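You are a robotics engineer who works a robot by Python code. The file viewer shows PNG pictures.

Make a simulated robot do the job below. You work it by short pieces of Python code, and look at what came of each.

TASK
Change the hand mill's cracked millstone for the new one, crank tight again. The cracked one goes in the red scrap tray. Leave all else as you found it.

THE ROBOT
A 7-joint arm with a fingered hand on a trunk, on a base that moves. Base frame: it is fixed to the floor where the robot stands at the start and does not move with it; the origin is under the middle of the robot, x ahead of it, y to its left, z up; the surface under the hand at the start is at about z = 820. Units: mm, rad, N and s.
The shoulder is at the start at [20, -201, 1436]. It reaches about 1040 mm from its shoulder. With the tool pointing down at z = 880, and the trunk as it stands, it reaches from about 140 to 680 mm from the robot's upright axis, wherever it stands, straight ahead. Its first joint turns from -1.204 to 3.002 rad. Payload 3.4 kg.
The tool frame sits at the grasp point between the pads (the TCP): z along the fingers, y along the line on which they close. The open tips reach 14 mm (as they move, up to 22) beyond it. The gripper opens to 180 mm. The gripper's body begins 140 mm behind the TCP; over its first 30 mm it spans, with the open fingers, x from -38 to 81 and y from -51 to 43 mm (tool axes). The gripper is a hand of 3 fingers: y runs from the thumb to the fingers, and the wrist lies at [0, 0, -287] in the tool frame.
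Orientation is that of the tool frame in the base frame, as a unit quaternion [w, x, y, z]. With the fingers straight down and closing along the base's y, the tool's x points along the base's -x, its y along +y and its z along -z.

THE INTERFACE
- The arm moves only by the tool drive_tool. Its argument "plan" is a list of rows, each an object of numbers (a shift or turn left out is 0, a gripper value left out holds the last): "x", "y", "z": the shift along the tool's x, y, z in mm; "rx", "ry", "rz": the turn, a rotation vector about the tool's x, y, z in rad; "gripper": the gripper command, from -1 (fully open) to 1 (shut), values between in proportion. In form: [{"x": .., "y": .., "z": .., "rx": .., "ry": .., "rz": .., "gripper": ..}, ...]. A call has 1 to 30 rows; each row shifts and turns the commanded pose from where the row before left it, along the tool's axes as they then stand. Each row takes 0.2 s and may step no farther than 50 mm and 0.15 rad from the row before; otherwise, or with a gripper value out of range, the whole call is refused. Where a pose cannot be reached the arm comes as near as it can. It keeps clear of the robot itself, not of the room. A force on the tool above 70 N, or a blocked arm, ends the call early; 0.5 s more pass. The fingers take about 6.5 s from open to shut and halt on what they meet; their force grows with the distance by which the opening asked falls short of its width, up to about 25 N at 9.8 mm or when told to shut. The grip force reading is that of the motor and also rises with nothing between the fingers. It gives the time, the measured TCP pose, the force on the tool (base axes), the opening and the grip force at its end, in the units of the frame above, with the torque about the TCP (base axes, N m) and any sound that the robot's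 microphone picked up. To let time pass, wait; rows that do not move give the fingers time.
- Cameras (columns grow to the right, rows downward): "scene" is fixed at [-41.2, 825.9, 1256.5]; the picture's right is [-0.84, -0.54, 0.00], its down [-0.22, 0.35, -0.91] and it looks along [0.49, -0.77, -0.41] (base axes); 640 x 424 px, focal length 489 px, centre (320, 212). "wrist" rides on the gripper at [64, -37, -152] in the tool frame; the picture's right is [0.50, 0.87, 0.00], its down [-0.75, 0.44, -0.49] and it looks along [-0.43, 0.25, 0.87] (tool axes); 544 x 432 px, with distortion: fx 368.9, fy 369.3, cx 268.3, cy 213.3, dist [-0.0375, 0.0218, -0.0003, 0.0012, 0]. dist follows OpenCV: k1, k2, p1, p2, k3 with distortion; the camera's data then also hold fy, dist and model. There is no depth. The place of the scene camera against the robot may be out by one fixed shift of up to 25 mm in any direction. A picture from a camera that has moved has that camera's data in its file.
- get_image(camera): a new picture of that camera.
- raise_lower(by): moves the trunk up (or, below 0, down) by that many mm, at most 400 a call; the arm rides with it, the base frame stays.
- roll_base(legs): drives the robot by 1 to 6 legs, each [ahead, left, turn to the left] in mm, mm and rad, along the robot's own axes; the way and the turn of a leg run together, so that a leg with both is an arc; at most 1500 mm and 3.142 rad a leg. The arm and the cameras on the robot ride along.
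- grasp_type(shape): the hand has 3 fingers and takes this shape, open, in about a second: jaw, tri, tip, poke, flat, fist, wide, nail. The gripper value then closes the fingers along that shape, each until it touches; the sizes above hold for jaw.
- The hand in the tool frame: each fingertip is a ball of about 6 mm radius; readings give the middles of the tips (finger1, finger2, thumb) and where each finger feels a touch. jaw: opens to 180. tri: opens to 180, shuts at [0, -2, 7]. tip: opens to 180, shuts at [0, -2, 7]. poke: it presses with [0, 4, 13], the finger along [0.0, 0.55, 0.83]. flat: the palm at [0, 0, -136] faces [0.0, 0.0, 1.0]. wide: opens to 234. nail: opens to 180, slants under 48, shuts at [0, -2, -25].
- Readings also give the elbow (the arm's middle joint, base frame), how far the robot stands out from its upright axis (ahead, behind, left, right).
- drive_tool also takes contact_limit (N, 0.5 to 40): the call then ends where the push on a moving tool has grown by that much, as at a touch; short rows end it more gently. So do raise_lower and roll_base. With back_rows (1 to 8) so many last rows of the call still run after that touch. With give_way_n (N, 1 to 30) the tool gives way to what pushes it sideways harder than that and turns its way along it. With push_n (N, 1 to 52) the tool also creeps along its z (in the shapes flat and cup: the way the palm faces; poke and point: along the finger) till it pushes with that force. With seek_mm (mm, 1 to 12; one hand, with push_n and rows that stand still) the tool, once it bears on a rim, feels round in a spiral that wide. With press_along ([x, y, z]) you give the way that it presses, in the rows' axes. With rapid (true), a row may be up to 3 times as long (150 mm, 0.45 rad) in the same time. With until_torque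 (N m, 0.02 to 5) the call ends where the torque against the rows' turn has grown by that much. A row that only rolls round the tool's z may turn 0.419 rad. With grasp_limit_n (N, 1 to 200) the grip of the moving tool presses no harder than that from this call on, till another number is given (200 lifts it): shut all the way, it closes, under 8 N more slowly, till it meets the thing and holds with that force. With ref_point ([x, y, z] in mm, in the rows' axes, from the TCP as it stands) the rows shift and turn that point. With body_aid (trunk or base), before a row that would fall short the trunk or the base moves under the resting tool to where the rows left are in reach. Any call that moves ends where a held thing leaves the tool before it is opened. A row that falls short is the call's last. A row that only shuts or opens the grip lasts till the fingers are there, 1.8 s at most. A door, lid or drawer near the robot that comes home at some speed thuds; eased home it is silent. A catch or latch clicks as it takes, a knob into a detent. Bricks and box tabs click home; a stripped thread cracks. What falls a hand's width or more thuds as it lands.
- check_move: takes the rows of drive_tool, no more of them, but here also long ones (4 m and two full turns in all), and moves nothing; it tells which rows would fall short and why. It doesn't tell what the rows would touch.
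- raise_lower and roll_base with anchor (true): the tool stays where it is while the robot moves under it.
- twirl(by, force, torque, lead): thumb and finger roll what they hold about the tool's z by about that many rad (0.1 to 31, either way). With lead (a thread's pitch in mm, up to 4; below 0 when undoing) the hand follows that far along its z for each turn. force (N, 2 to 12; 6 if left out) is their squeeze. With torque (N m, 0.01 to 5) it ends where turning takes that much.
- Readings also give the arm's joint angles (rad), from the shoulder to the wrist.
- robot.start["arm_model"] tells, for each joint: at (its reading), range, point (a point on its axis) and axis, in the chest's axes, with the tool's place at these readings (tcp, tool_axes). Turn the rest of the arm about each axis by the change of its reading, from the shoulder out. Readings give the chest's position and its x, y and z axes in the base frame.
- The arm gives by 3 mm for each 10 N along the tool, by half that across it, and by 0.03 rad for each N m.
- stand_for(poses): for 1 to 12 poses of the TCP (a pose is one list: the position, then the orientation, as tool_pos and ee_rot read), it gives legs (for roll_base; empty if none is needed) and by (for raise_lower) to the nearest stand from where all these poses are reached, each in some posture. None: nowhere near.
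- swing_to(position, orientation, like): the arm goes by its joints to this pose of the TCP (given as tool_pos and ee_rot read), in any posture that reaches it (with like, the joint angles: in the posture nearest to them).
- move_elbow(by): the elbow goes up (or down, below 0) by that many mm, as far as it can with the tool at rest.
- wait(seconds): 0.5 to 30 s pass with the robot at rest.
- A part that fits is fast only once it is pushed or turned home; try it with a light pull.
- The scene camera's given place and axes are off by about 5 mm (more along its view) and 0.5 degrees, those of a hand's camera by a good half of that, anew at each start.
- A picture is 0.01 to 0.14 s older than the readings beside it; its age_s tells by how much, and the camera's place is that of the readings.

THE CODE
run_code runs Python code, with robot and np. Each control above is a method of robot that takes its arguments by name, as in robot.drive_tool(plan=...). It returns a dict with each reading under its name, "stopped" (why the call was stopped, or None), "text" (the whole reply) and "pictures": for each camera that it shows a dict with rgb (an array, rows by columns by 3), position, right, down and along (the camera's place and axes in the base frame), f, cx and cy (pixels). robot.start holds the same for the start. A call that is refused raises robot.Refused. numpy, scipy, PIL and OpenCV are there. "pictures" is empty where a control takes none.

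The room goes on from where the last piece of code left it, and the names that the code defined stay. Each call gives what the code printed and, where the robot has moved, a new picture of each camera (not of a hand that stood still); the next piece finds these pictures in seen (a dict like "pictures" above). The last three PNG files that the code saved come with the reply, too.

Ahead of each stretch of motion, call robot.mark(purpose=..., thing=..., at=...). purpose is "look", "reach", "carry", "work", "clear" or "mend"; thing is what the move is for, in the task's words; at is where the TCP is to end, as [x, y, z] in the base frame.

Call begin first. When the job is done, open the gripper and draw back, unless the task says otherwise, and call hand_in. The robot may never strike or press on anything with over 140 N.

Request:
begin()

```text
The code runs in /workdir/runs/start0.
clock: 0.0
tool_pos: [422.9, -135.7, 1112.6]
ee_rot: [0.0, 0.0, 1.0, 0.0]
wrist_force: [-0.7, -0.3, 0.5]
wrist_torque: [0.01, 0.04, 0.01]
opening: 179.9
finger_force: 0.1
shape: jaw
fingertips: [[83.4, 48.2, 6.7], [-82.7, 47.9, 7.8], [-0.1, -95.9, 6.7]]
joint angles: [1.007, 0.78, -1.065, 2.353, 1.344, -1.906, -0.14]
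elbow: [275.0, -449.9, 1292.3]
trunk travel left (down, up): [-542.0, 0.0]
robot x, y, heading: [-0.7, -2.6, 0.0]
stands out: [515.0, 256.0, 238.0, 537.0]
chest position: [2.9, -5.9, 1434.5]
chest axes: [[1.0, 0.0, -0.0015], [0.0, 1.0, 0.004], [0.0015, -0.004, 1.0]]
at 0 s; pictures: scene, wrist
```

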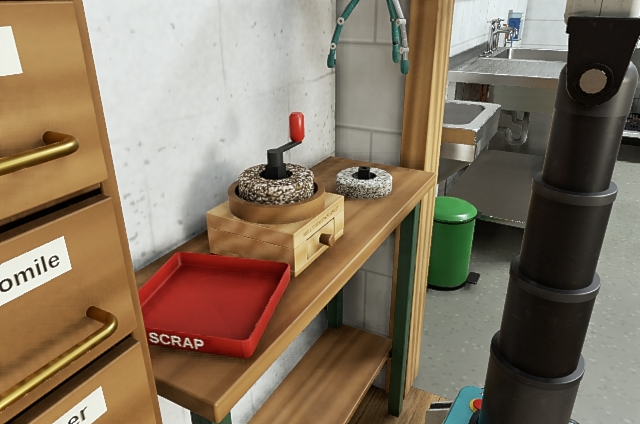

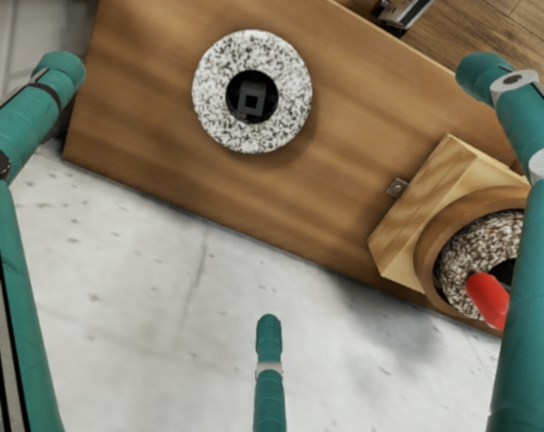

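```python
from PIL import Image
import cv2
S=robot.start
print({k:(v if k not in('pictures','text') else None) for k,v in S.items()})
for n,p in S['pictures'].items():
    print(n,{k:v for k,v in p.items() if k!='rgb'})
def crop(p,box,s,name):
    im=Image.fromarray(np.array(p['rgb']).astype(np.uint8)).crop(box)
    im=im.resize((int(im.width*s),int(im.height*s)),Image.LANCZOS); im.save(name)
crop(S['pictures']['scene'],(190,90,410,290),5,'a.png')
crop(S['pictures']['wrist'],(170,10,340,170),6,'b.png')
crop(S['pictures']['wrist'],(350,110,544,350),4,'c.png')
```

```text
{'stopped': None, 'text': None, 'clock': 0.0, 'tool_pos': [422.9, -135.7, 1112.6], 'ee_rot': [0.0, 0.0, 1.0, 0.0], 'wrist_force': [-0.7, -0.3, 0.5], 'wrist_torque': [0.01, 0.04, 0.01], 'opening': 179.9, 'finger_force': 0.1, 'shape': 'jaw', 'fingertips': [[83.4, 48.2, 6.7], [-82.7, 47.9, 7.8], [-0.1, -95.9, 6.7]], 'joint angles': [1.007, 0.78, -1.065, 2.353, 1.344, -1.906, -0.14], 'elbow': [275.0, -449.9, 1292.3], 'trunk travel left (down, up)': [-542.0, 0.0], 'robot x, y, heading': [-0.7, -2.6, 0.0], 'stands out': [515.0, 256.0, 238.0, 537.0], 'chest position': [2.9, -5.9, 1434.5], 'chest axes': [[1.0, 0.0, -0.0015], [0.0, 1.0, 0.004], [0.0015, -0.004, 1.0]], 'pictures': None, 'arm_model': {'at': [1.00775, 0.78016, -1.06395, 2.35218, 1.34321, -1.90555, -0.13893], 'range': [[-1.15192, 2.96706], [-0.40143, 2.56563], [-2.56563, 2.56563], [0.03491, 2.51327], [-2.86234, 2.86234], [-2.00713, 2.00713], [-3.00197, 3.00197]], 'point': [[16.5, -120.2, 1.1], [16.5, -195.2, 1.4], [86.0, -276.5, -41.9], [273.2, -446.5, -140.3], [319.2, -341.9, -110.5], [416.1, -124.5, -32.3], [416.3, -124.9, -87.3]], 'axis': [[0.0, -1.0, 0.004], [-0.5318, -0.0034, -0.8469], [0.6019, -0.7049, -0.3751], [0.1758, -0.3413, 0.9234], [0.1291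, 0.9379, 0.322], [0.9904, -0.138, 0.0048], [0.0038, -0.0074, -1.0]], 'slides': [False, False, False, False, False, False, False], 'tcp': [417.2, -126.6, -319.6], 'tool_axes': [[-1.0, -0.0005, -0.0038], [-0.0005, 1.0, -0.0074], [0.0038, -0.0074, -1.0]]}}
scene {'position': array([ -41.2,  825.9, 1256.5]), 'right': array([-0.8415, -0.5402,  0.    ]), 'down': array([-0.2235,  0.3481, -0.9104]), 'along': array([ 0.4919, -0.7661, -0.4136]), 'f': 488.8, 'cx': 320.0, 'cy': 212.0, 'age_s': 0.044}
wrist {'position': array([ 360.1, -172.3, 1265.6]), 'right': array([-5.010e-01,  8.655e-01,  4.000e-04]), 'down': array([0.7535, 0.436 , 0.4922]), 'along': array([ 0.4258,  0.2469, -0.8705]), 'f': 368.9, 'cx': 268.3, 'cy': 213.3, 'fy': 369.3, 'dist': array([-0.0375,  0.0218, -0.0003,  0.0012,  0.    ]), 'model': 'radial', 'age_s': 0.027}
at 0 s; pictures: a.png, b.png, c.png
```

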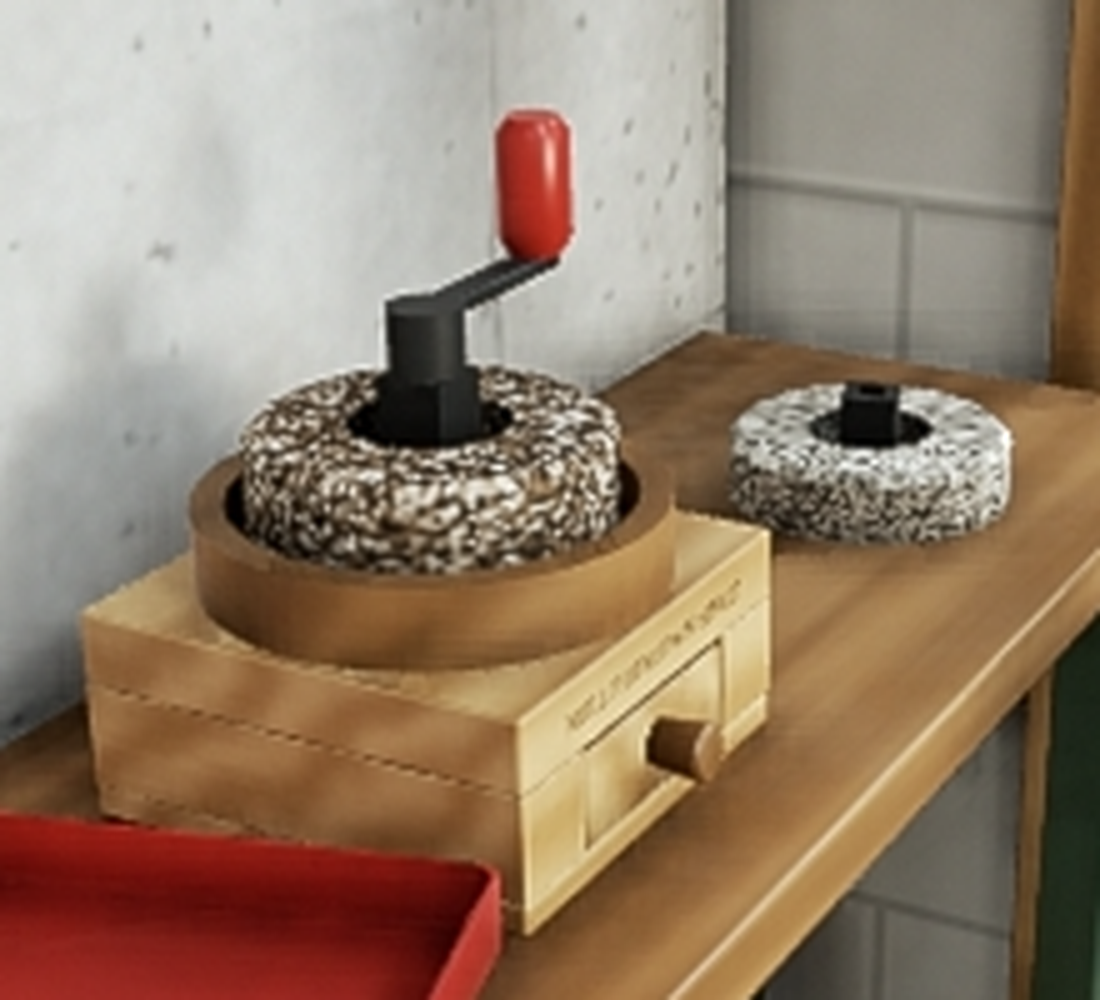

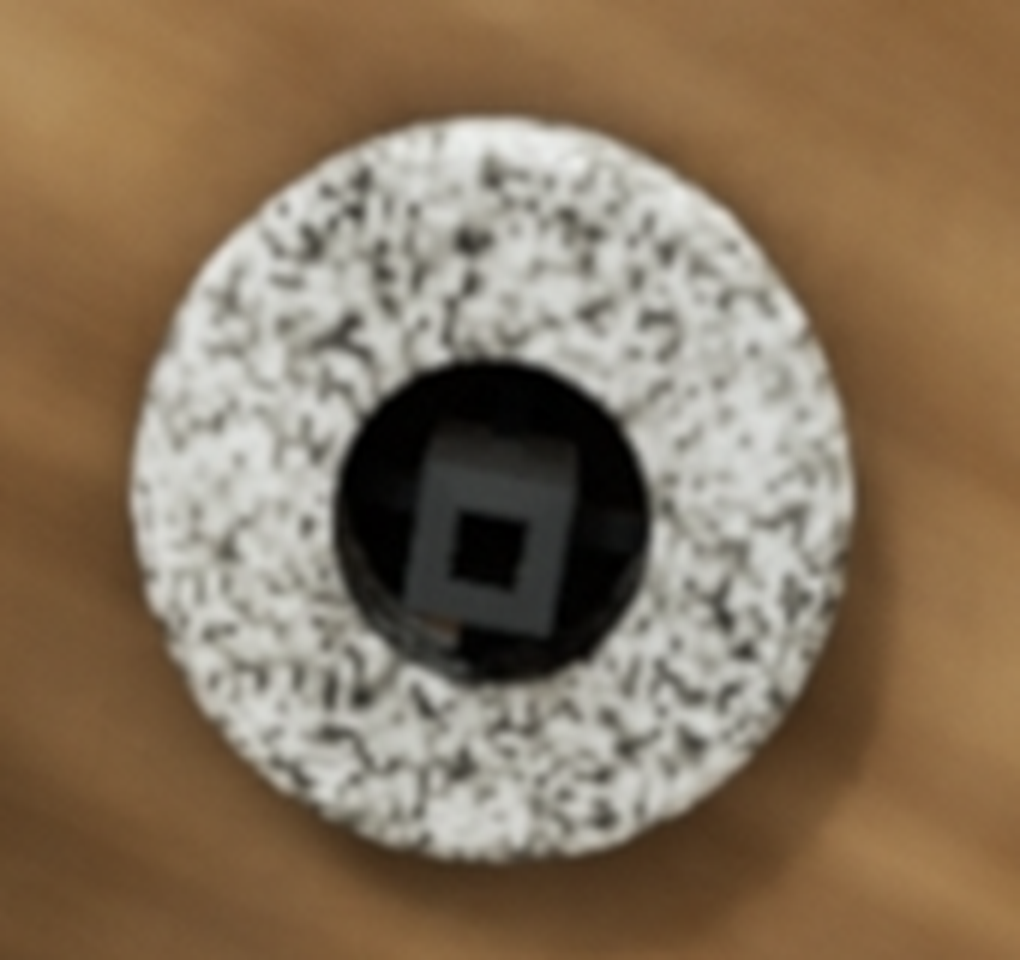

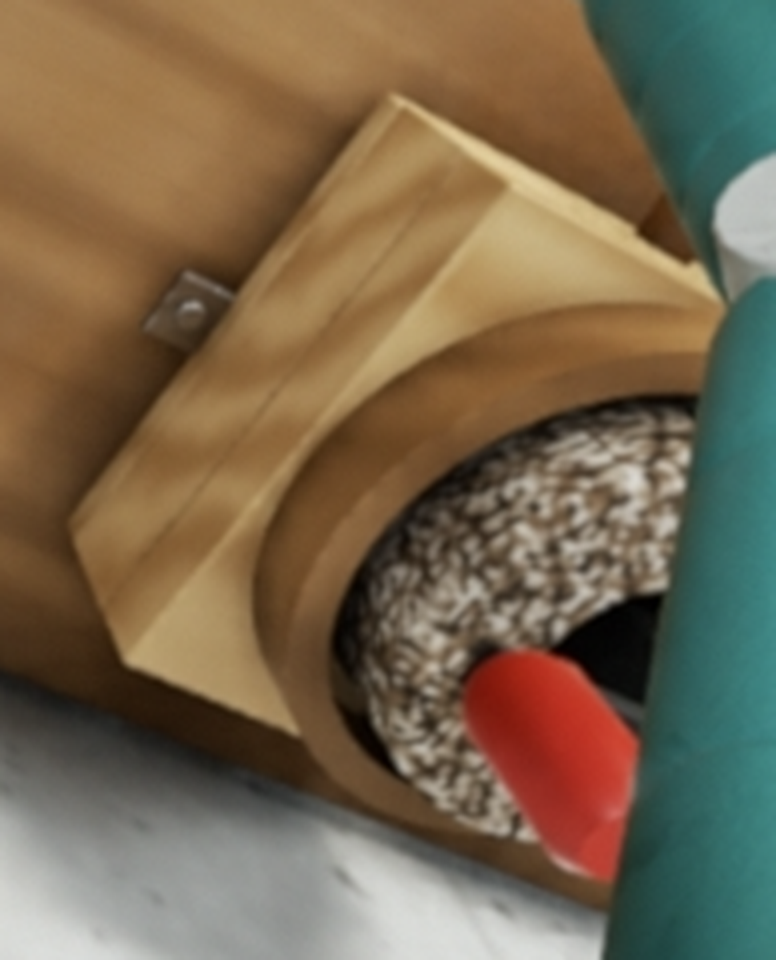

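```python
from scipy.spatial.transform import Rotation as Rot
def ray(p,u,v):
    if 'dist' in p:
        K=np.array([[p['f'],0,p['cx']],[0,p['fy'],p['cy']],[0,0,1]])
        x,y=cv2.undistortPoints(np.array([[[u,v]]],float),K,np.array(p['dist'],float))[0,0]
    else:
        x,y=(u-p['cx'])/p['f'],(v-p['cy'])/p['f']
    d=x*np.array(p['right'])+y*np.array(p['down'])+np.array(p['along'])
    return np.array(p['position'],float),d/np.linalg.norm(d)
def onz(p,u,v,z):
    o,d=ray(p,u,v); return o+d*(z-o[2])/d[2]
def proj(p,P):
    P=np.atleast_2d(np.array(P,float))-p['position']
    x=P@p['right'];y=P@p['down'];z=P@p['along'];x=x/z;y=y/z
    if 'dist' in p:
        k1,k2,p1,p2,k3=p['dist'];r=x*x+y*y;k=1+k1*r+k2*r*r
        x,y=x*k+2*p1*x*y+p2*(r+2*x*x),y*k+p1*(r+2*y*y)+2*p2*x*y
    return np.stack([x*p['f']+p['cx'],y*p.get('fy',p['f'])+p['cy']],-1)
def tri(*obs):
    A=np.zeros((3,3));b=np.zeros(3);R=[]
    for p,u,v in obs:
        o,d=ray(p,u,v);M=np.eye(3)-np.outer(d,d);A+=M;b+=M@o;R.append((o,M))
    X=np.linalg.solve(A,b);return X.round(1),[round(float(np.linalg.norm(M@(X-o))),1) for o,M in R]
sc=S['pictures']['scene'];w0=S['pictures']['wrist']
fa=lambda x,y:(sc,190+x/5-.5,90+y/5-.5)
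fb=lambda x,y:(w0,170+x/6-.5,10+y/6-.5)
fc=lambda x,y:(w0,350+x/4-.5,110+y/4-.5)
print('boss top',tri(fa(871,388),fb(488,550)))
print('box front right top',tri(fa(769,531),fc(512,187)))
print('box front right bot',tri(fa(767,715),fc(395,95)))
print('knob top',tri(fa(534,116),fc(615,850)))
print('table corner',tri(fa(703,331),(w0,62,158)))
for n,(x,y) in dict(fl_bot=(527,935),fr_bot=(767,715),bl_bot=(103,815)).items(): print(n,onz(*fa(x,y),820).round())
for n,(u,v) in dict(a=(180,252),b=(289,264),c=(249,342),d=(135,325)).items(): print('tray',n,onz(sc,u,v,845).round())
for n,(u,v) in dict(a=(216,405),b=(436,174),c=(331,156),d=(245,358)).items(): print('table',n,onz(sc,u,v,820).round())
crop(sc,(290,195,350,255),16,'a.png')
```

```text
boss top (array([ 450.6, -141.8,  878.7]), [7.4, 7.4])
box front right top (array([373.8,  88.4, 904.1]), [6.0, 6.0])
box front right bot (array([372.4,  89.1, 827.9]), [6.1, 6.1])
knob top (array([ 463.1,  111.4, 1051.4]), [6.0, 6.0])
table corner (array([ 648.1, -315.1,  823.2]), [8.5, 8.5])
fl_bot [372. 260. 820.]
fr_bot [387.  75. 820.]
bl_bot [550. 276. 820.]
tray a [561. 334. 845.]
tray b [379. 266. 845.]
tray c [307. 452. 845.]
tray d [459. 509. 845.]
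table a [288. 536. 820.]
table b [ 353. -347.  820.]
table c [ 662. -329.  820.]
table d [312. 457. 820.]
at 0 s; pictures: a.png
```

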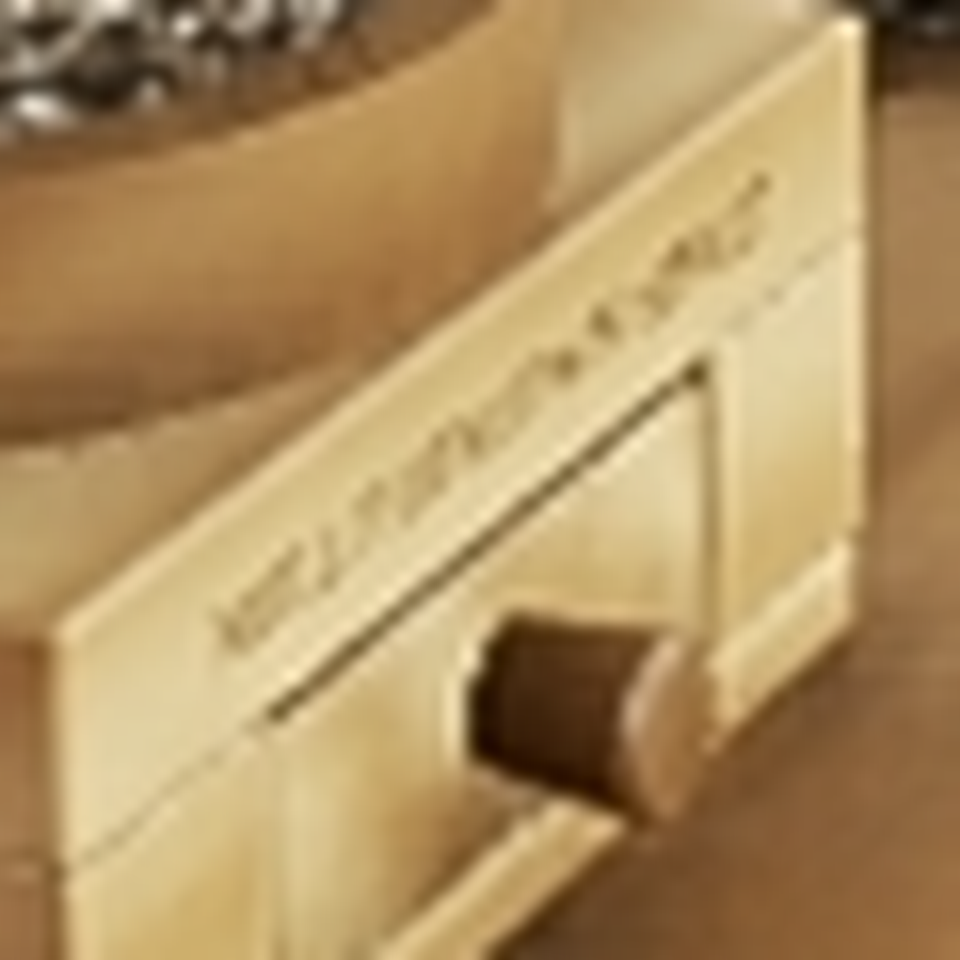

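```python
def pic(c):
    r=robot.get_image(camera=c); return r['pictures'][c]
def avg(c,n=6):
    ps=[pic(c) for _ in range(n)];p=dict(ps[-1]);p['rgb']=np.mean([q['rgb'] for q in ps],0).round().astype(np.uint8);return p
sc=avg('scene',10)
src=np.float32([[60,635],[860,20],[860,235],[70,870]])/16+np.float32([290,195])-.5
dst=np.float32([[0,0],[1200,0],[1200,190],[0,190]])+np.float32([0,40])
H=cv2.getPerspectiveTransform(src,dst)
o=cv2.warpPerspective(sc['rgb'],H,(1200,280),flags=cv2.INTER_CUBIC)
Image.fromarray(o).save('a.png')
def cropg(p,box,s,name,g=0.5):
    q=dict(p);q['rgb']=(255*(np.array(p['rgb'])/255.)**g).astype(np.uint8);crop(q,box,s,name)
cropg(sc,(225,105,330,225),9,'b.png',0.6)
w0=avg('wrist',8)
cropg(w0,(215,60,290,135),12,'c.png',0.5)
print(robot.get_image(camera='scene')['text'])
```

```text
taken
at 0 s; pictures: a.png, b.png, c.png
```

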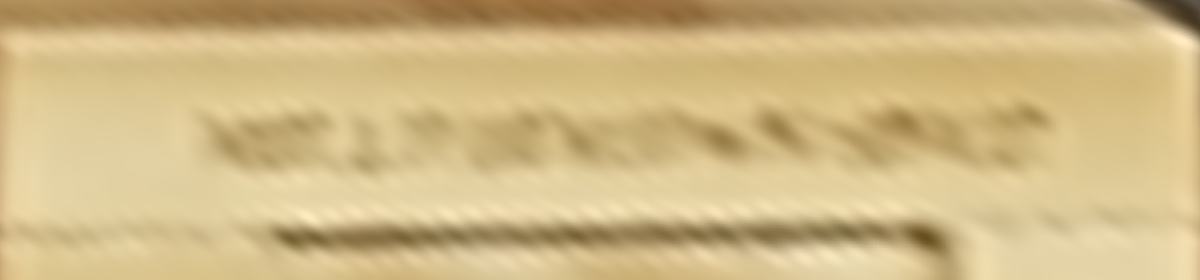

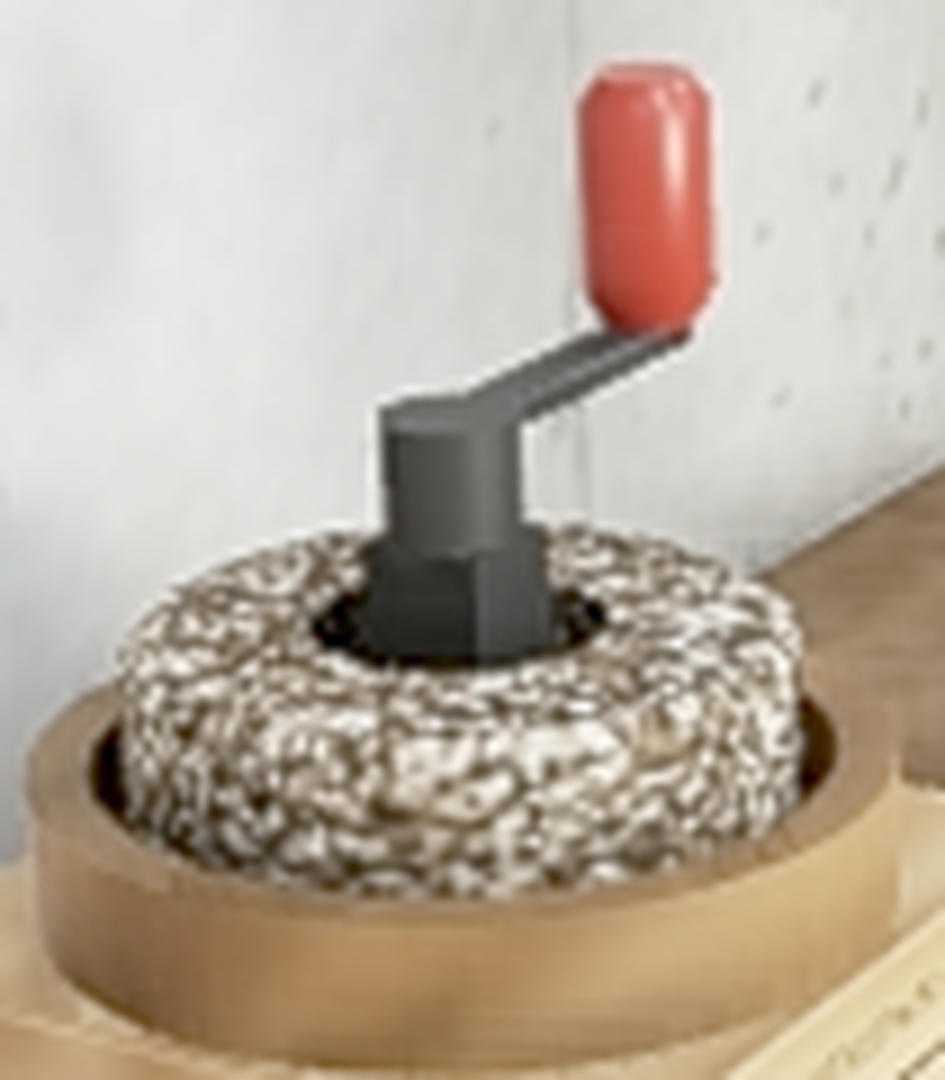

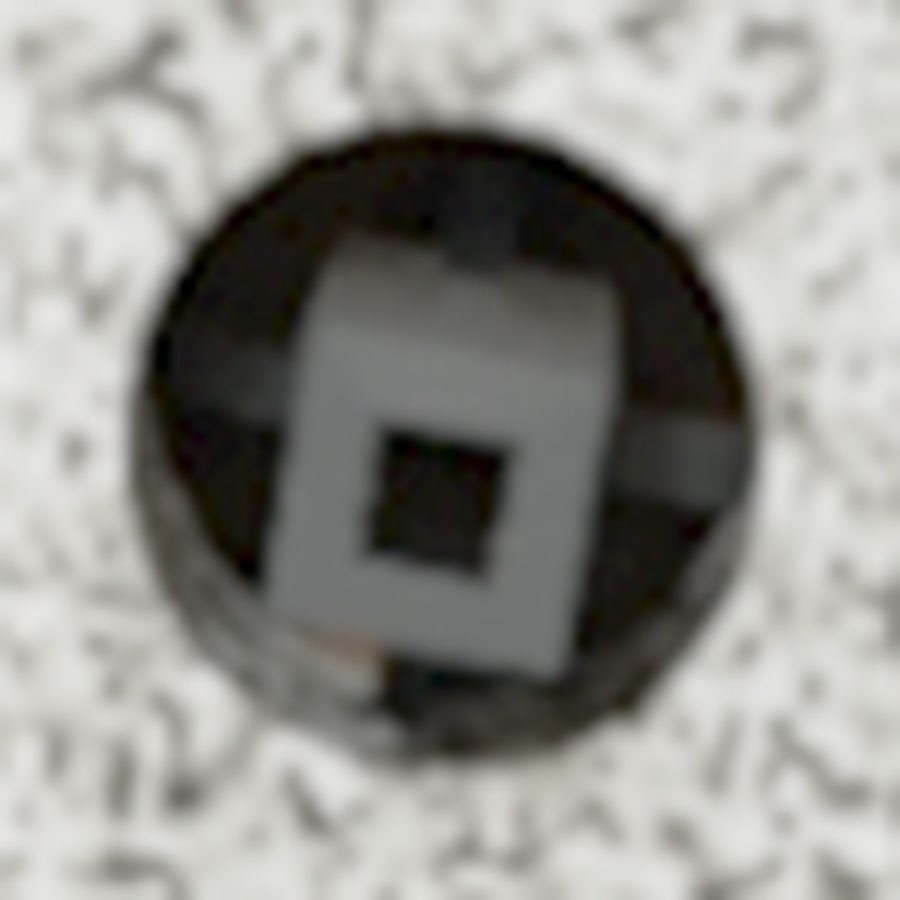

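```python
def Rq(q): return Rot.from_quat([q[1],q[2],q[3],q[0]]).as_matrix()
def tips(r): return np.array(r['tool_pos'])+np.array(r['fingertips'])@Rq(r['ee_rot']).T
print(tips(S),proj(sc,tips(S)))
crop(sc,(315,20,425,90),9,'a.png')
crop(sc,(325,150,405,205),12,'b.png')
crop(sc,(120,230,320,380),5,'c.png')
print(proj(w0,tips(S)))
```

```text
[[ 339.5  -87.5 1105.9]
 [ 505.6  -87.8 1104.8]
 [ 423.  -231.6 1105.9]] [[409.10843312  75.07015168]
 [335.84729333  68.84172083]
 [400.21180653  63.35088024]]
[[470.39038752  75.16062938]
 [268.62908756 324.51424235]
 [ 68.89740197  75.7101409 ]]
at 0 s; pictures: a.png, b.png, c.png
```

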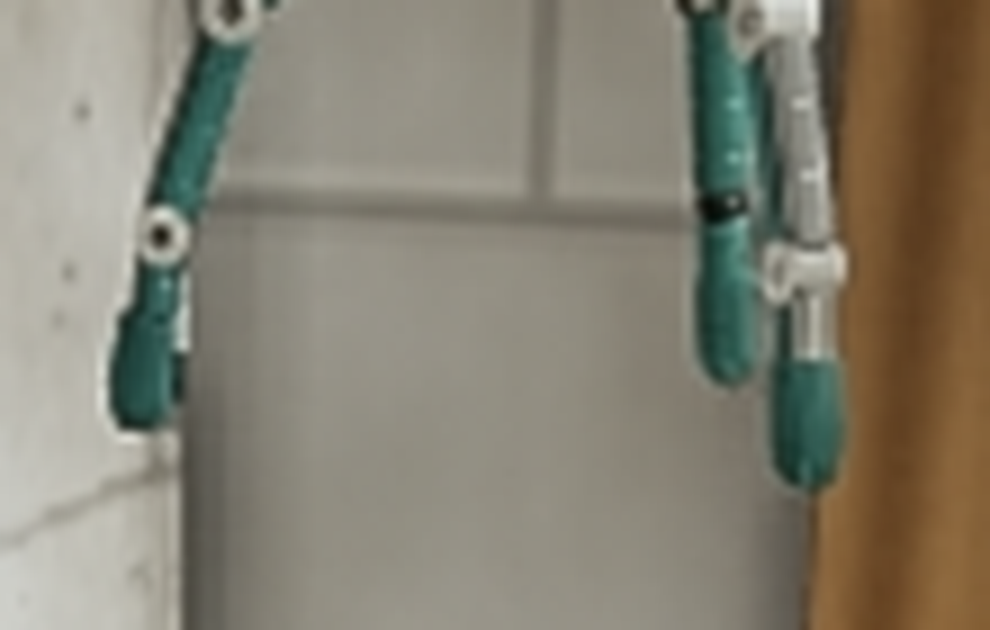

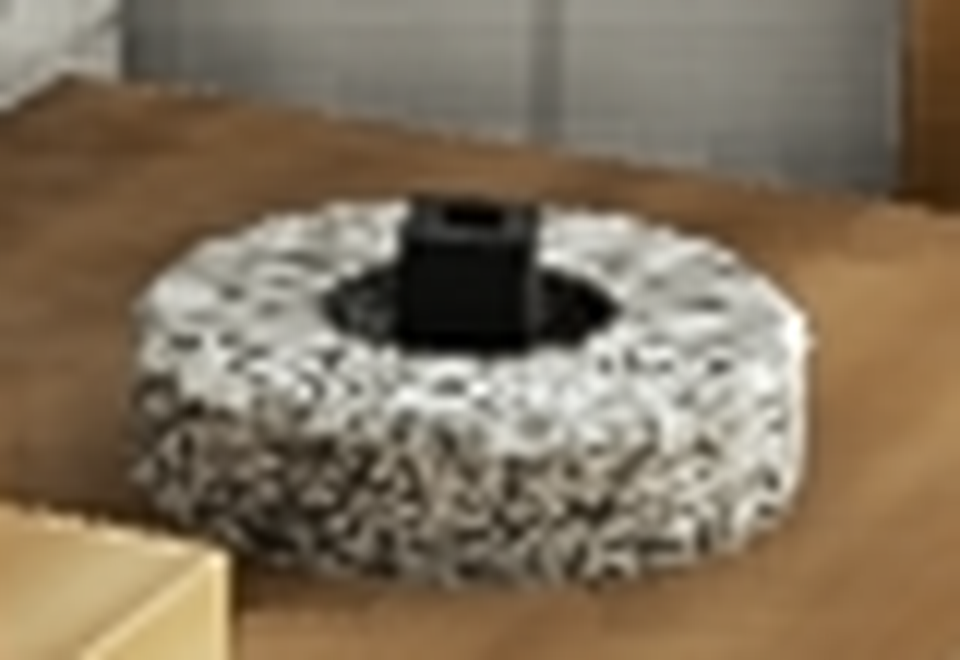

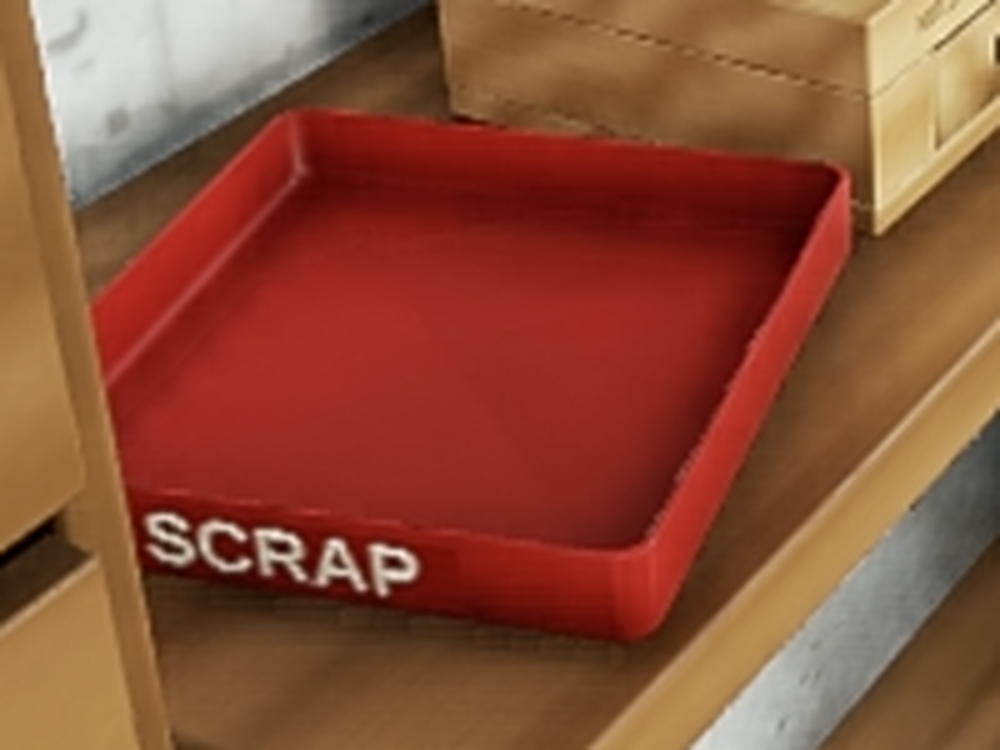

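```python
from scipy.optimize import least_squares
def adj(p,x):
    q=dict(p);R=Rot.from_rotvec(x[3:6]).as_matrix();q['position']=np.array(p['position'])+x[:3]
    for k in('right','down','along'):q[k]=R@np.array(p[k])
    return q
sc0=dict(sc)
tipobs=[(tips(S)[0],(404.3,70.8)),(tips(S)[1],(329.9,64.5)),(tips(S)[2],(395.4,59.7))]
pairs=[(fa(871,388),fb(488,550),None),(fa(769,531),fc(512,187),None),(fa(767,717),fc(395,95),820),(fa(703,331),(w0,62,158),820)]
def res(x):
    q=adj(sc0,x);r=list(x[:3]/15)+list(x[3:6]/0.008)
    for P,uv in tipobs:r+=list((proj(q,P)[0]-uv)/0.6)
    for i,(a,b,z) in enumerate(pairs):
        X=x[6+3*i:9+3*i]
        r+=list((proj(q,X)[0]-a[1:])/0.6)+list((proj(b[0],X)[0]-b[1:])/2.5)
        if z:r.append((X[2]-z)/4)
    return r
x0=np.r_[np.zeros(6),np.concatenate([tri(a,b)[0] for a,b,z in pairs])]
f=least_squares(res,x0);print(f.x[:6].round(4),f.x[6:].reshape(-1,3).round(1),np.round(f.fun,1))
scx=f.x[:6];sc=adj(sc0,scx)
g=lambda x,y:(sc,225+x/9-.5,105+y/9-.5)
print('knob top',tri(g(643,74),fc(615,850)))
for n,(x,y) in dict(fl=(516,726),fr=(769,531),bl=(83,615)).items(): print(n,onz(*fa(x,y),f.x[11]).round())
print('br',onz(*fc(128,662),f.x[11]))
for n,(x,y) in dict(fl_bot=(527,935),fr_bot=(767,715),bl_bot=(103,815)).items(): print(n,onz(*fa(x,y),820).round())
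h=lambda x,y:(sc,120+x/5-.5,230+y/5-.5)
for n,(x,y) in dict(a=(288,107),b=(852,163),c=(645,556),d=(128,488),e=(92,303)).items(): print('tray',n,onz(*h(x,y),848).round())
print(onz(*h(648,643),820))
```

```text
[-1.5226e+00 -7.5329e+00 -8.6079e+00 -1.3000e-03  3.4000e-03 -5.6000e-03] [[ 445.6 -144.   873.4]
 [ 368.2   87.5  900.1]
 [ 366.8   87.7  823. ]
 [ 641.8 -318.   819.4]] [-0.1 -0.5 -0.6 -0.2  0.4 -0.7 -0.6 -0.1  0.7  0.2 -0.2 -0.3  0.2  0.1
 -0.   0.4 -0.1 -0.   0.  -0.2 -0.1  0.2 -0.2 -0.2  0.8  0.1 -0.   0.
  0.2 -0.1]
knob top (array([ 458.2,  108.2, 1047.8]), [0.6, 0.6])
fl [355. 268. 900.]
fr [368.  87. 900.]
bl [528. 280. 900.]
br [544.74090126  99.8006401  900.06827065]
fl_bot [357. 261. 820.]
fr_bot [371.  81. 820.]
bl_bot [531. 277. 820.]
tray a [544. 339. 848.]
tray b [363. 267. 848.]
tray c [294. 452. 848.]
tray d [424. 504. 848.]
tray e [502. 452. 848.]
[294.64695171 452.26319753 820.        ]
at 0 s; pictures: none, as the robot has not moved
```

```python
def atxy(p,u,v,xy):
    o,d=ray(p,u,v);t=(np.array(xy)-o[:2])@d[:2]/(d[:2]@d[:2]);return (o+t*d).round(1)
ax=(450,183)
for n,(x,y) in dict(hubtop=(452,414),hubL=(382,420),hubR=(522,425),hubbot=(455,535),stonetop=(460,622),eyeL=(312,622),eyeR=(607,615),stoneL=(120,670),stoneR=(802,645),rimL=(25,790),rimR=(897,735),riminL=(85,780),riminR=(838,740)).items():print(n,atxy(*g(x,y),ax))
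for n,(x,y) in dict(top=(643,74),L=(581,180),R=(714,180),bot=(650,328)).items():print('knob',n,atxy(*g(x,y),(458,108)))
k=lambda x,y:(sc,325+x/12-.5,150+y/12-.5)
for n,(x,y) in dict(boss=(470,215),top=(470,307),L=(132,330),R=(807,335),Lb=(132,460),Rb=(803,470)).items():print('new',n,atxy(*k(x,y),(445.6,-144)))
m=lambda x,y:(w0,215+x/12-.5,60+y/12-.5)
B=np.array([onz(*m(x,y),874) for x,y in[(310,335),(612,380),(567,678),(265,618)]]);print(B.round(1),B.mean(0));d=np.roll(B,-1,0)-B;print(np.linalg.norm(d,axis=1),np.degrees(np.arctan2(d[:,1],d[:,0])))
B=np.array([onz(*m(x,y),874) for x,y in[(382,423),(512,443),(490,580),(358,555)]]);print(B.round(1),B.mean(0));d=np.roll(B,-1,0)-B;print(np.linalg.norm(d,axis=1),np.degrees(np.arctan2(d[:,1],d[:,0])))
print('table back',onz(w0,62,158,820),onz(w0,350,277,820),onz(w0,490,335,820),'front',onz(w0,330,0,820),onz(w0,450,70,820))
import inspect
print([a for a in dir(robot) if not a.startswith('_')])
```

```text
hubtop [450.3 183.2 998.3]
hubL [460.5 191.5 997.5]
hubR [439.8 175.3 995.8]
hubbot [450.5 183.4 974.2]
stonetop [450.2 183.1 956.5]
eyeL [471.9 201.3 957.8]
eyeR [427.2 166.6 957.5]
stoneL [498.3 227.2 950.7]
stoneR [394.9 147.1 951.7]
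rimL [511.3 242.  928.2]
rimR [378.4 138.6 933.8]
riminL [503.8 233.2 928.9]
riminR [388.7 143.8 932.2]
knob top [ 457.9  107.9 1047.4]
knob L [ 468.2  115.4 1026.2]
knob R [ 446.4  100.1 1026. ]
knob bot [457.4 107.6 995.5]
new boss [ 446.  -143.8  872.8]
new top [ 445.3 -144.2  853.9]
new L [ 501.9 -111.   848.1]
new R [ 385.5 -170.   852.2]
new Lb [ 501.6 -111.2  820.8]
new Rb [ 384.6 -170.4  824.2]
[[ 437.8 -160.4  874. ]
 [ 428.1 -136.1  874. ]
 [ 452.4 -126.8  874. ]
 [ 461.1 -152.5  874. ]] [ 444.83814849 -143.93909512  874.        ]
[26.09310172 25.99730632 27.10160579 24.59589244] [ 111.71729147   21.07479043  -71.31191631 -161.22417735]
[[ 441.2 -151.5  874. ]
 [ 437.  -141.   874. ]
 [ 448.3 -136.9  874. ]
 [ 452.1 -148.   874. ]] [ 444.65211808 -144.34334389  874.        ]
[11.32664684 11.94350273 11.72453515 11.53150521] [ 111.38622475   19.98906394  -70.70867983 -162.00070754]
table back [ 640.77534841 -318.03793214  820.        ] [612.56367253 119.56138006 820.        ] [595.37521465 407.15790825 820.        ] front [ 322.30139535 -119.02258583  820.        ] [310.42944811  39.88880325 820.        ]
['Refused', 'start']
at 0 s; pictures: none, as the robot has not moved
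```

```python
def Rd(yaw): return Rot.from_euler('z',yaw).as_matrix()@np.diag([-1.,1,-1])
def Q(R):
    q=Rot.from_matrix(R).as_quat();return [float(q[3]),float(q[0]),float(q[1]),float(q[2])]
P=[[445,-144,843],[450,183,950],[450,183,1090],[525,183,1030],[450,258,1030],[375,183,1030],[418,395,848],[418,395,1040]]
r=robot.stand_for(poses=[p+Q(Rd(0)) for p in P]);print(r['text'])
def rowto(p0,R0,p1,R1):
    d=R0.T@(np.array(p1,float)-p0);w=Rot.from_matrix(R0.T@R1).as_rotvec()
    return dict(x=float(d[0]),y=float(d[1]),z=float(d[2]),rx=float(w[0]),ry=float(w[1]),rz=float(w[2]))
p0=np.array(S['tool_pos'])
for p in P: print(p,robot.check_move(plan=[rowto(p0,Rd(0),p,Rd(0))])['text'])
print('wheel',onz(w0,400,35,60),onz(w0,375,18,60),onz(w0,432,5,60))
print('base',onz(sc,462,387,250),onz(sc,430,400,100),'leg',onz(sc,397,416,0))
for v,u in((0,80),(190,116),(424,165)):
    o,d=ray(sc,u,v);print([(o+d*(y-o[1])/d[1]).round() for y in(540,560,600)])
crop(sc,(320,200,640,424),3,'a.png');crop(w0,(300,0,480,90),5,'b.png')
```

```text
legs: [[75.0, 150.0, 0.0]]
by: -100.0
[445, -144, 843] every row is in reach
fingertips at the last pose, as now bent (base frame): [[361.0, -95.0, 838.0], [527.0, -95.0, 838.0], [444.0, -239.0, 838.0]]
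[450, 183, 950] every row is in reach
fingertips at the last pose, as now bent (base frame): [[365.0, 232.0, 944.0], [531.0, 232.0, 945.0], [449.0, 88.0, 945.0]]
[450, 183, 1090] every row is in reach
fingertips at the last pose, as now bent (base frame): [[365.0, 232.0, 1084.0], [531.0, 232.0, 1085.0], [448.0, 88.0, 1085.0]]
[525, 183, 1030] every row is in reach
fingertips at the last pose, as now bent (base frame): [[440.0, 232.0, 1024.0], [606.0, 232.0, 1025.0], [523.0, 88.0, 1025.0]]
[450, 258, 1030] every row is in reach
fingertips at the last pose, as now bent (base frame): [[365.0, 307.0, 1024.0], [531.0, 307.0, 1025.0], [448.0, 163.0, 1025.0]]
[375, 183, 1030] every row is in reach
fingertips at the last pose, as now bent (base frame): [[290.0, 232.0, 1024.0], [456.0, 232.0, 1025.0], [373.0, 88.0, 1024.0]]
[418, 395, 848] would fall short: row 1 (row 1: joint 2 at its end (1 is at the shoulder); short by 82.0 mm and 0.0 rad; no clear posture reaches the last pose from here; it does with the base 71.0 mm ahead and 71.0 to the left; it does with the tool turned by [0.524, 0.0, 0.0] rad about the base axes; with body_aid the robot looks for a place from which the rows are in reach)
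fingertips at the last pose, as now bent (base frame): [[333.0, 444.0, 842.0], [499.0, 444.0, 842.0], [417.0, 300.0, 842.0]]
[418, 395, 1040] would fall short: row 1 (row 1: joint 2 at its end (1 is at the shoulder); short by 54.0 mm and 0.0 rad; no clear posture reaches the last pose from here; it does with the base 71.0 mm ahead and 71.0 to the left; it does with the tool turned by [0.262, 0.0, 0.0] rad about the base axes; with body_aid the robot looks for a place from which the rows are in reach)
fingertips at the last pose, as now bent (base frame): [[333.0, 444.0, 1034.0], [499.0, 444.0, 1034.0], [416.0, 300.0, 1034.0]]
wheel [227.78784817 203.4250857   60.        ] [229.56468337 111.24317488  60.        ] [120.15857156 232.19276916  60.        ]
base [ 173.84319152 -262.13382759  250.        ] [ 272.56384515 -318.14918463  100.        ] leg [ 365.15811926 -295.63462268    0.        ]
[array([ 380.,  540., 1239.]), array([ 350.,  560., 1240.]), array([ 289.,  600., 1241.])]
[array([ 378.,  540., 1062.]), array([ 348.,  560., 1075.]), array([ 287.,  600., 1102.])]
[array([365., 540., 745.]), array([335., 560., 781.]), array([277., 600., 854.])]
at 0 s; pictures: scene, wrist, a.png, b.png
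```

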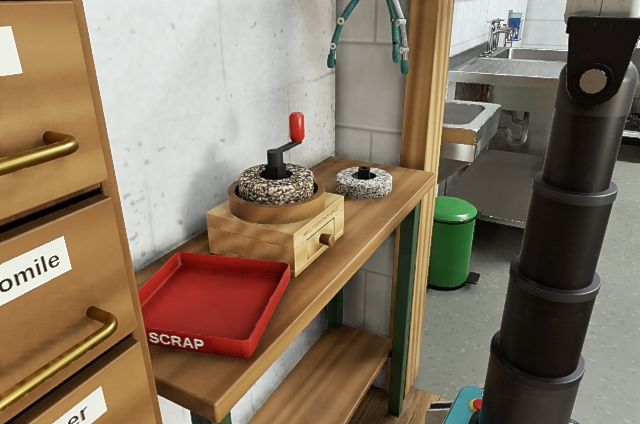

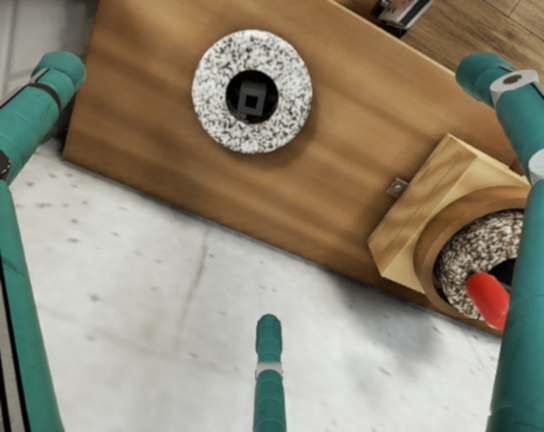

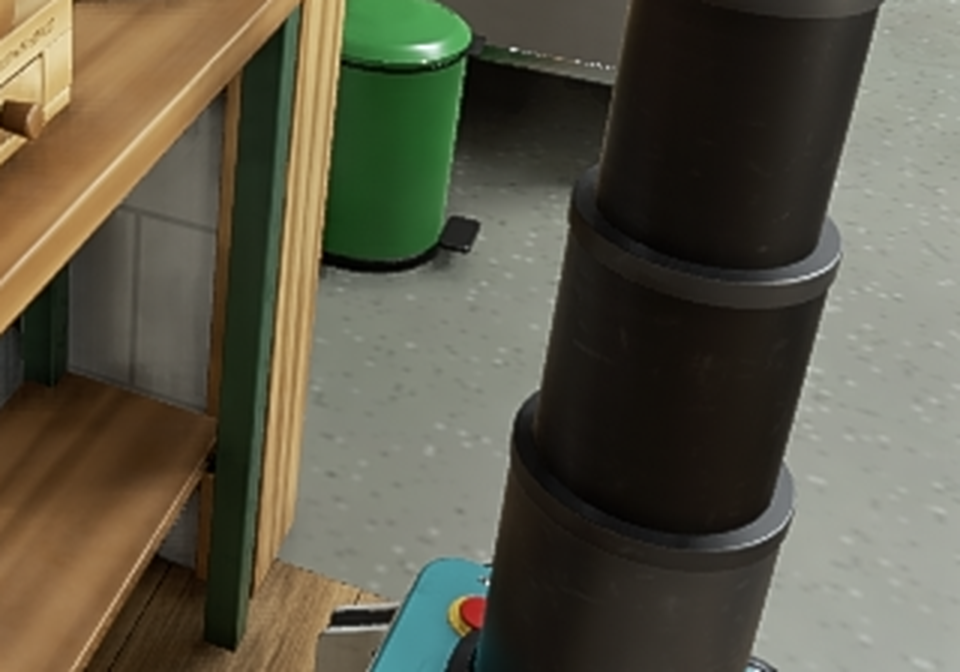

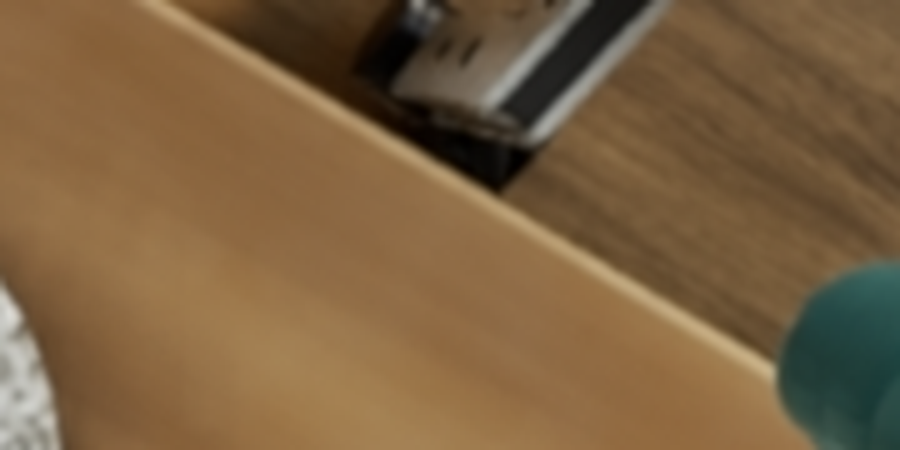

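```python
robot.mark(purpose='reach',thing='crank',at=[423,84,1113])
L=robot.roll_base(legs=[[0,220,0]]);print(L['text'])
w1=avg('wrist');s1=adj(avg('scene'),scx)
crop(w1,(0,0,544,432),2,'a.png')
```

```text
clock: 2.3
tool_pos: [422.6, 86.1, 1114.0]
ee_rot: [0.0, -0.001, 1.0, 0.001]
wrist_force: [-0.6, 0.4, 0.3]
wrist_torque: [-0.03, -0.01, 0.0]
opening: 179.9
finger_force: 0.0
shape: jaw
fingertips: [[83.4, 48.2, 6.7], [-82.7, 47.9, 7.8], [-0.1, -95.9, 6.7]]
joint angles: [1.009, 0.78, -1.063, 2.351, 1.344, -1.906, -0.14]
elbow: [276.4, -227.9, 1293.3]
trunk travel left (down, up): [-542.0, 0.0]
robot x, y, heading: [2.5, 219.6, 0.005]
stands out: [515.0, 263.0, 254.0, 537.0]
chest position: [3.1, 216.0, 1435.6]
chest axes: [[1.0, 0.0, -0.0016], [0.0, 1.0, 0.0035], [0.0016, -0.0035, 1.0]]
at 2 s; pictures: scene, wrist, a.png
```

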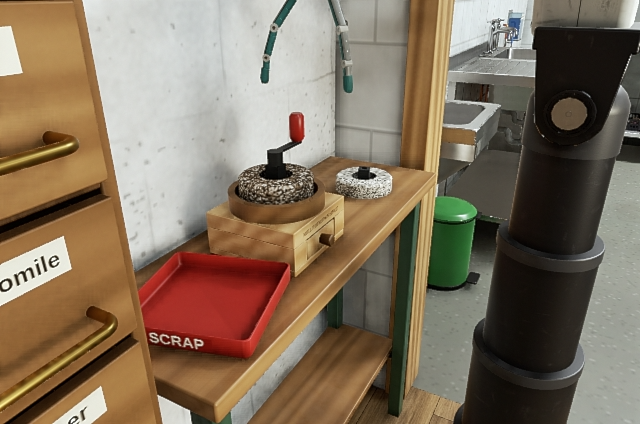

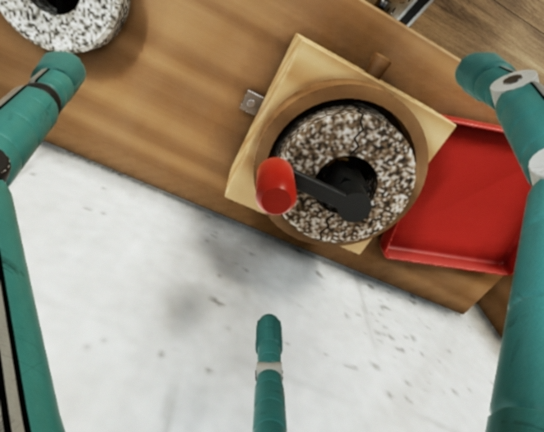

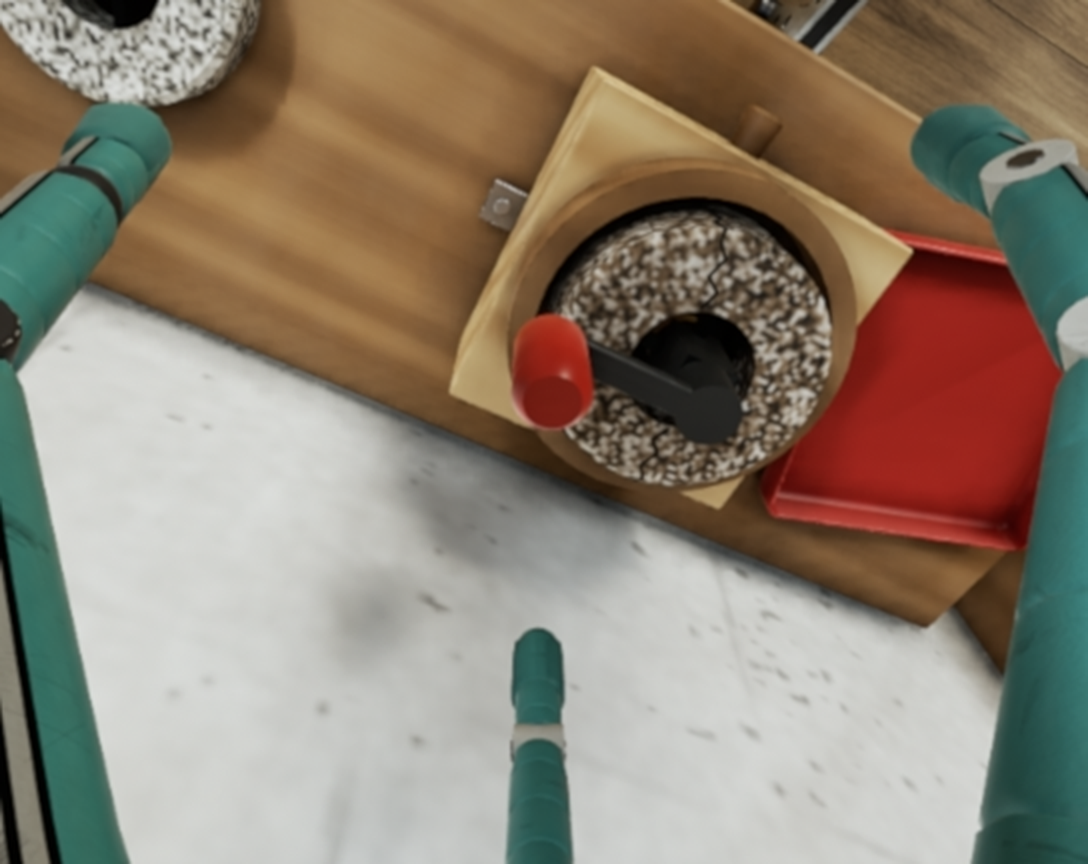

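```python
cropg(w1,(250,145,385,230),9,'a.png',0.5)
crop(s1,(250,40,370,110),8,'b.png')
print(proj(s1,tips(L)))
e=lambda x,y:(w1,x/2-.5,y/2-.5)
print('screw',tri(e(502,205),fc(190,314)))
print('fr',tri(e(606,74),fc(512,187),fa(769,531)))
print('br',tri(e(451,392),fc(128,662)))
print('fl',tri(e(913,249),fa(516,726)))
print('bl',tri(e(720,508),fa(83,615)))
print('knob',tri(e(552,401),g(643,74)))
print('hub',tri(e(708,412),g(452,414)))
print('tray a',tri(e(771,515),h(288,107)))
for xy in[(1022,549),(1000,252),(895,232)]:print(onz(*e(*xy),848))
print('table end',onz(*e(927,626),820))
```

```text
[[347.53891554  87.52046714]
 [264.3699557   78.55150062]
 [346.35316461  71.57512182]]
screw (array([455.8,  80.8, 825.2]), [1.1, 1.1])
fr (array([366.8,  88. , 900.3]), [2.6, 1.8, 0.9])
br (array([543.6,  99.9, 899.4]), [1.3, 1.3])
fl (array([354.9, 266.1, 899.2]), [1.4, 1.4])
bl (array([531.1, 277.1, 898.5]), [0.3, 0.3])
knob (array([ 455.2,  110.2, 1047.8]), [0.9, 0.9])
hub (array([449.5, 182.6, 997.7]), [1.1, 1.1])
tray a (array([540.7, 341.4, 850.4]), [0.4, 0.4])
[475.07210993 521.88344899 848.        ]
[328.59527879 340.60781838 848.        ]
[350.83475034 279.56842282 848.        ]
table end [578.76971728 547.73963958 820.        ]
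at 2 s; pictures: a.png, b.png
```

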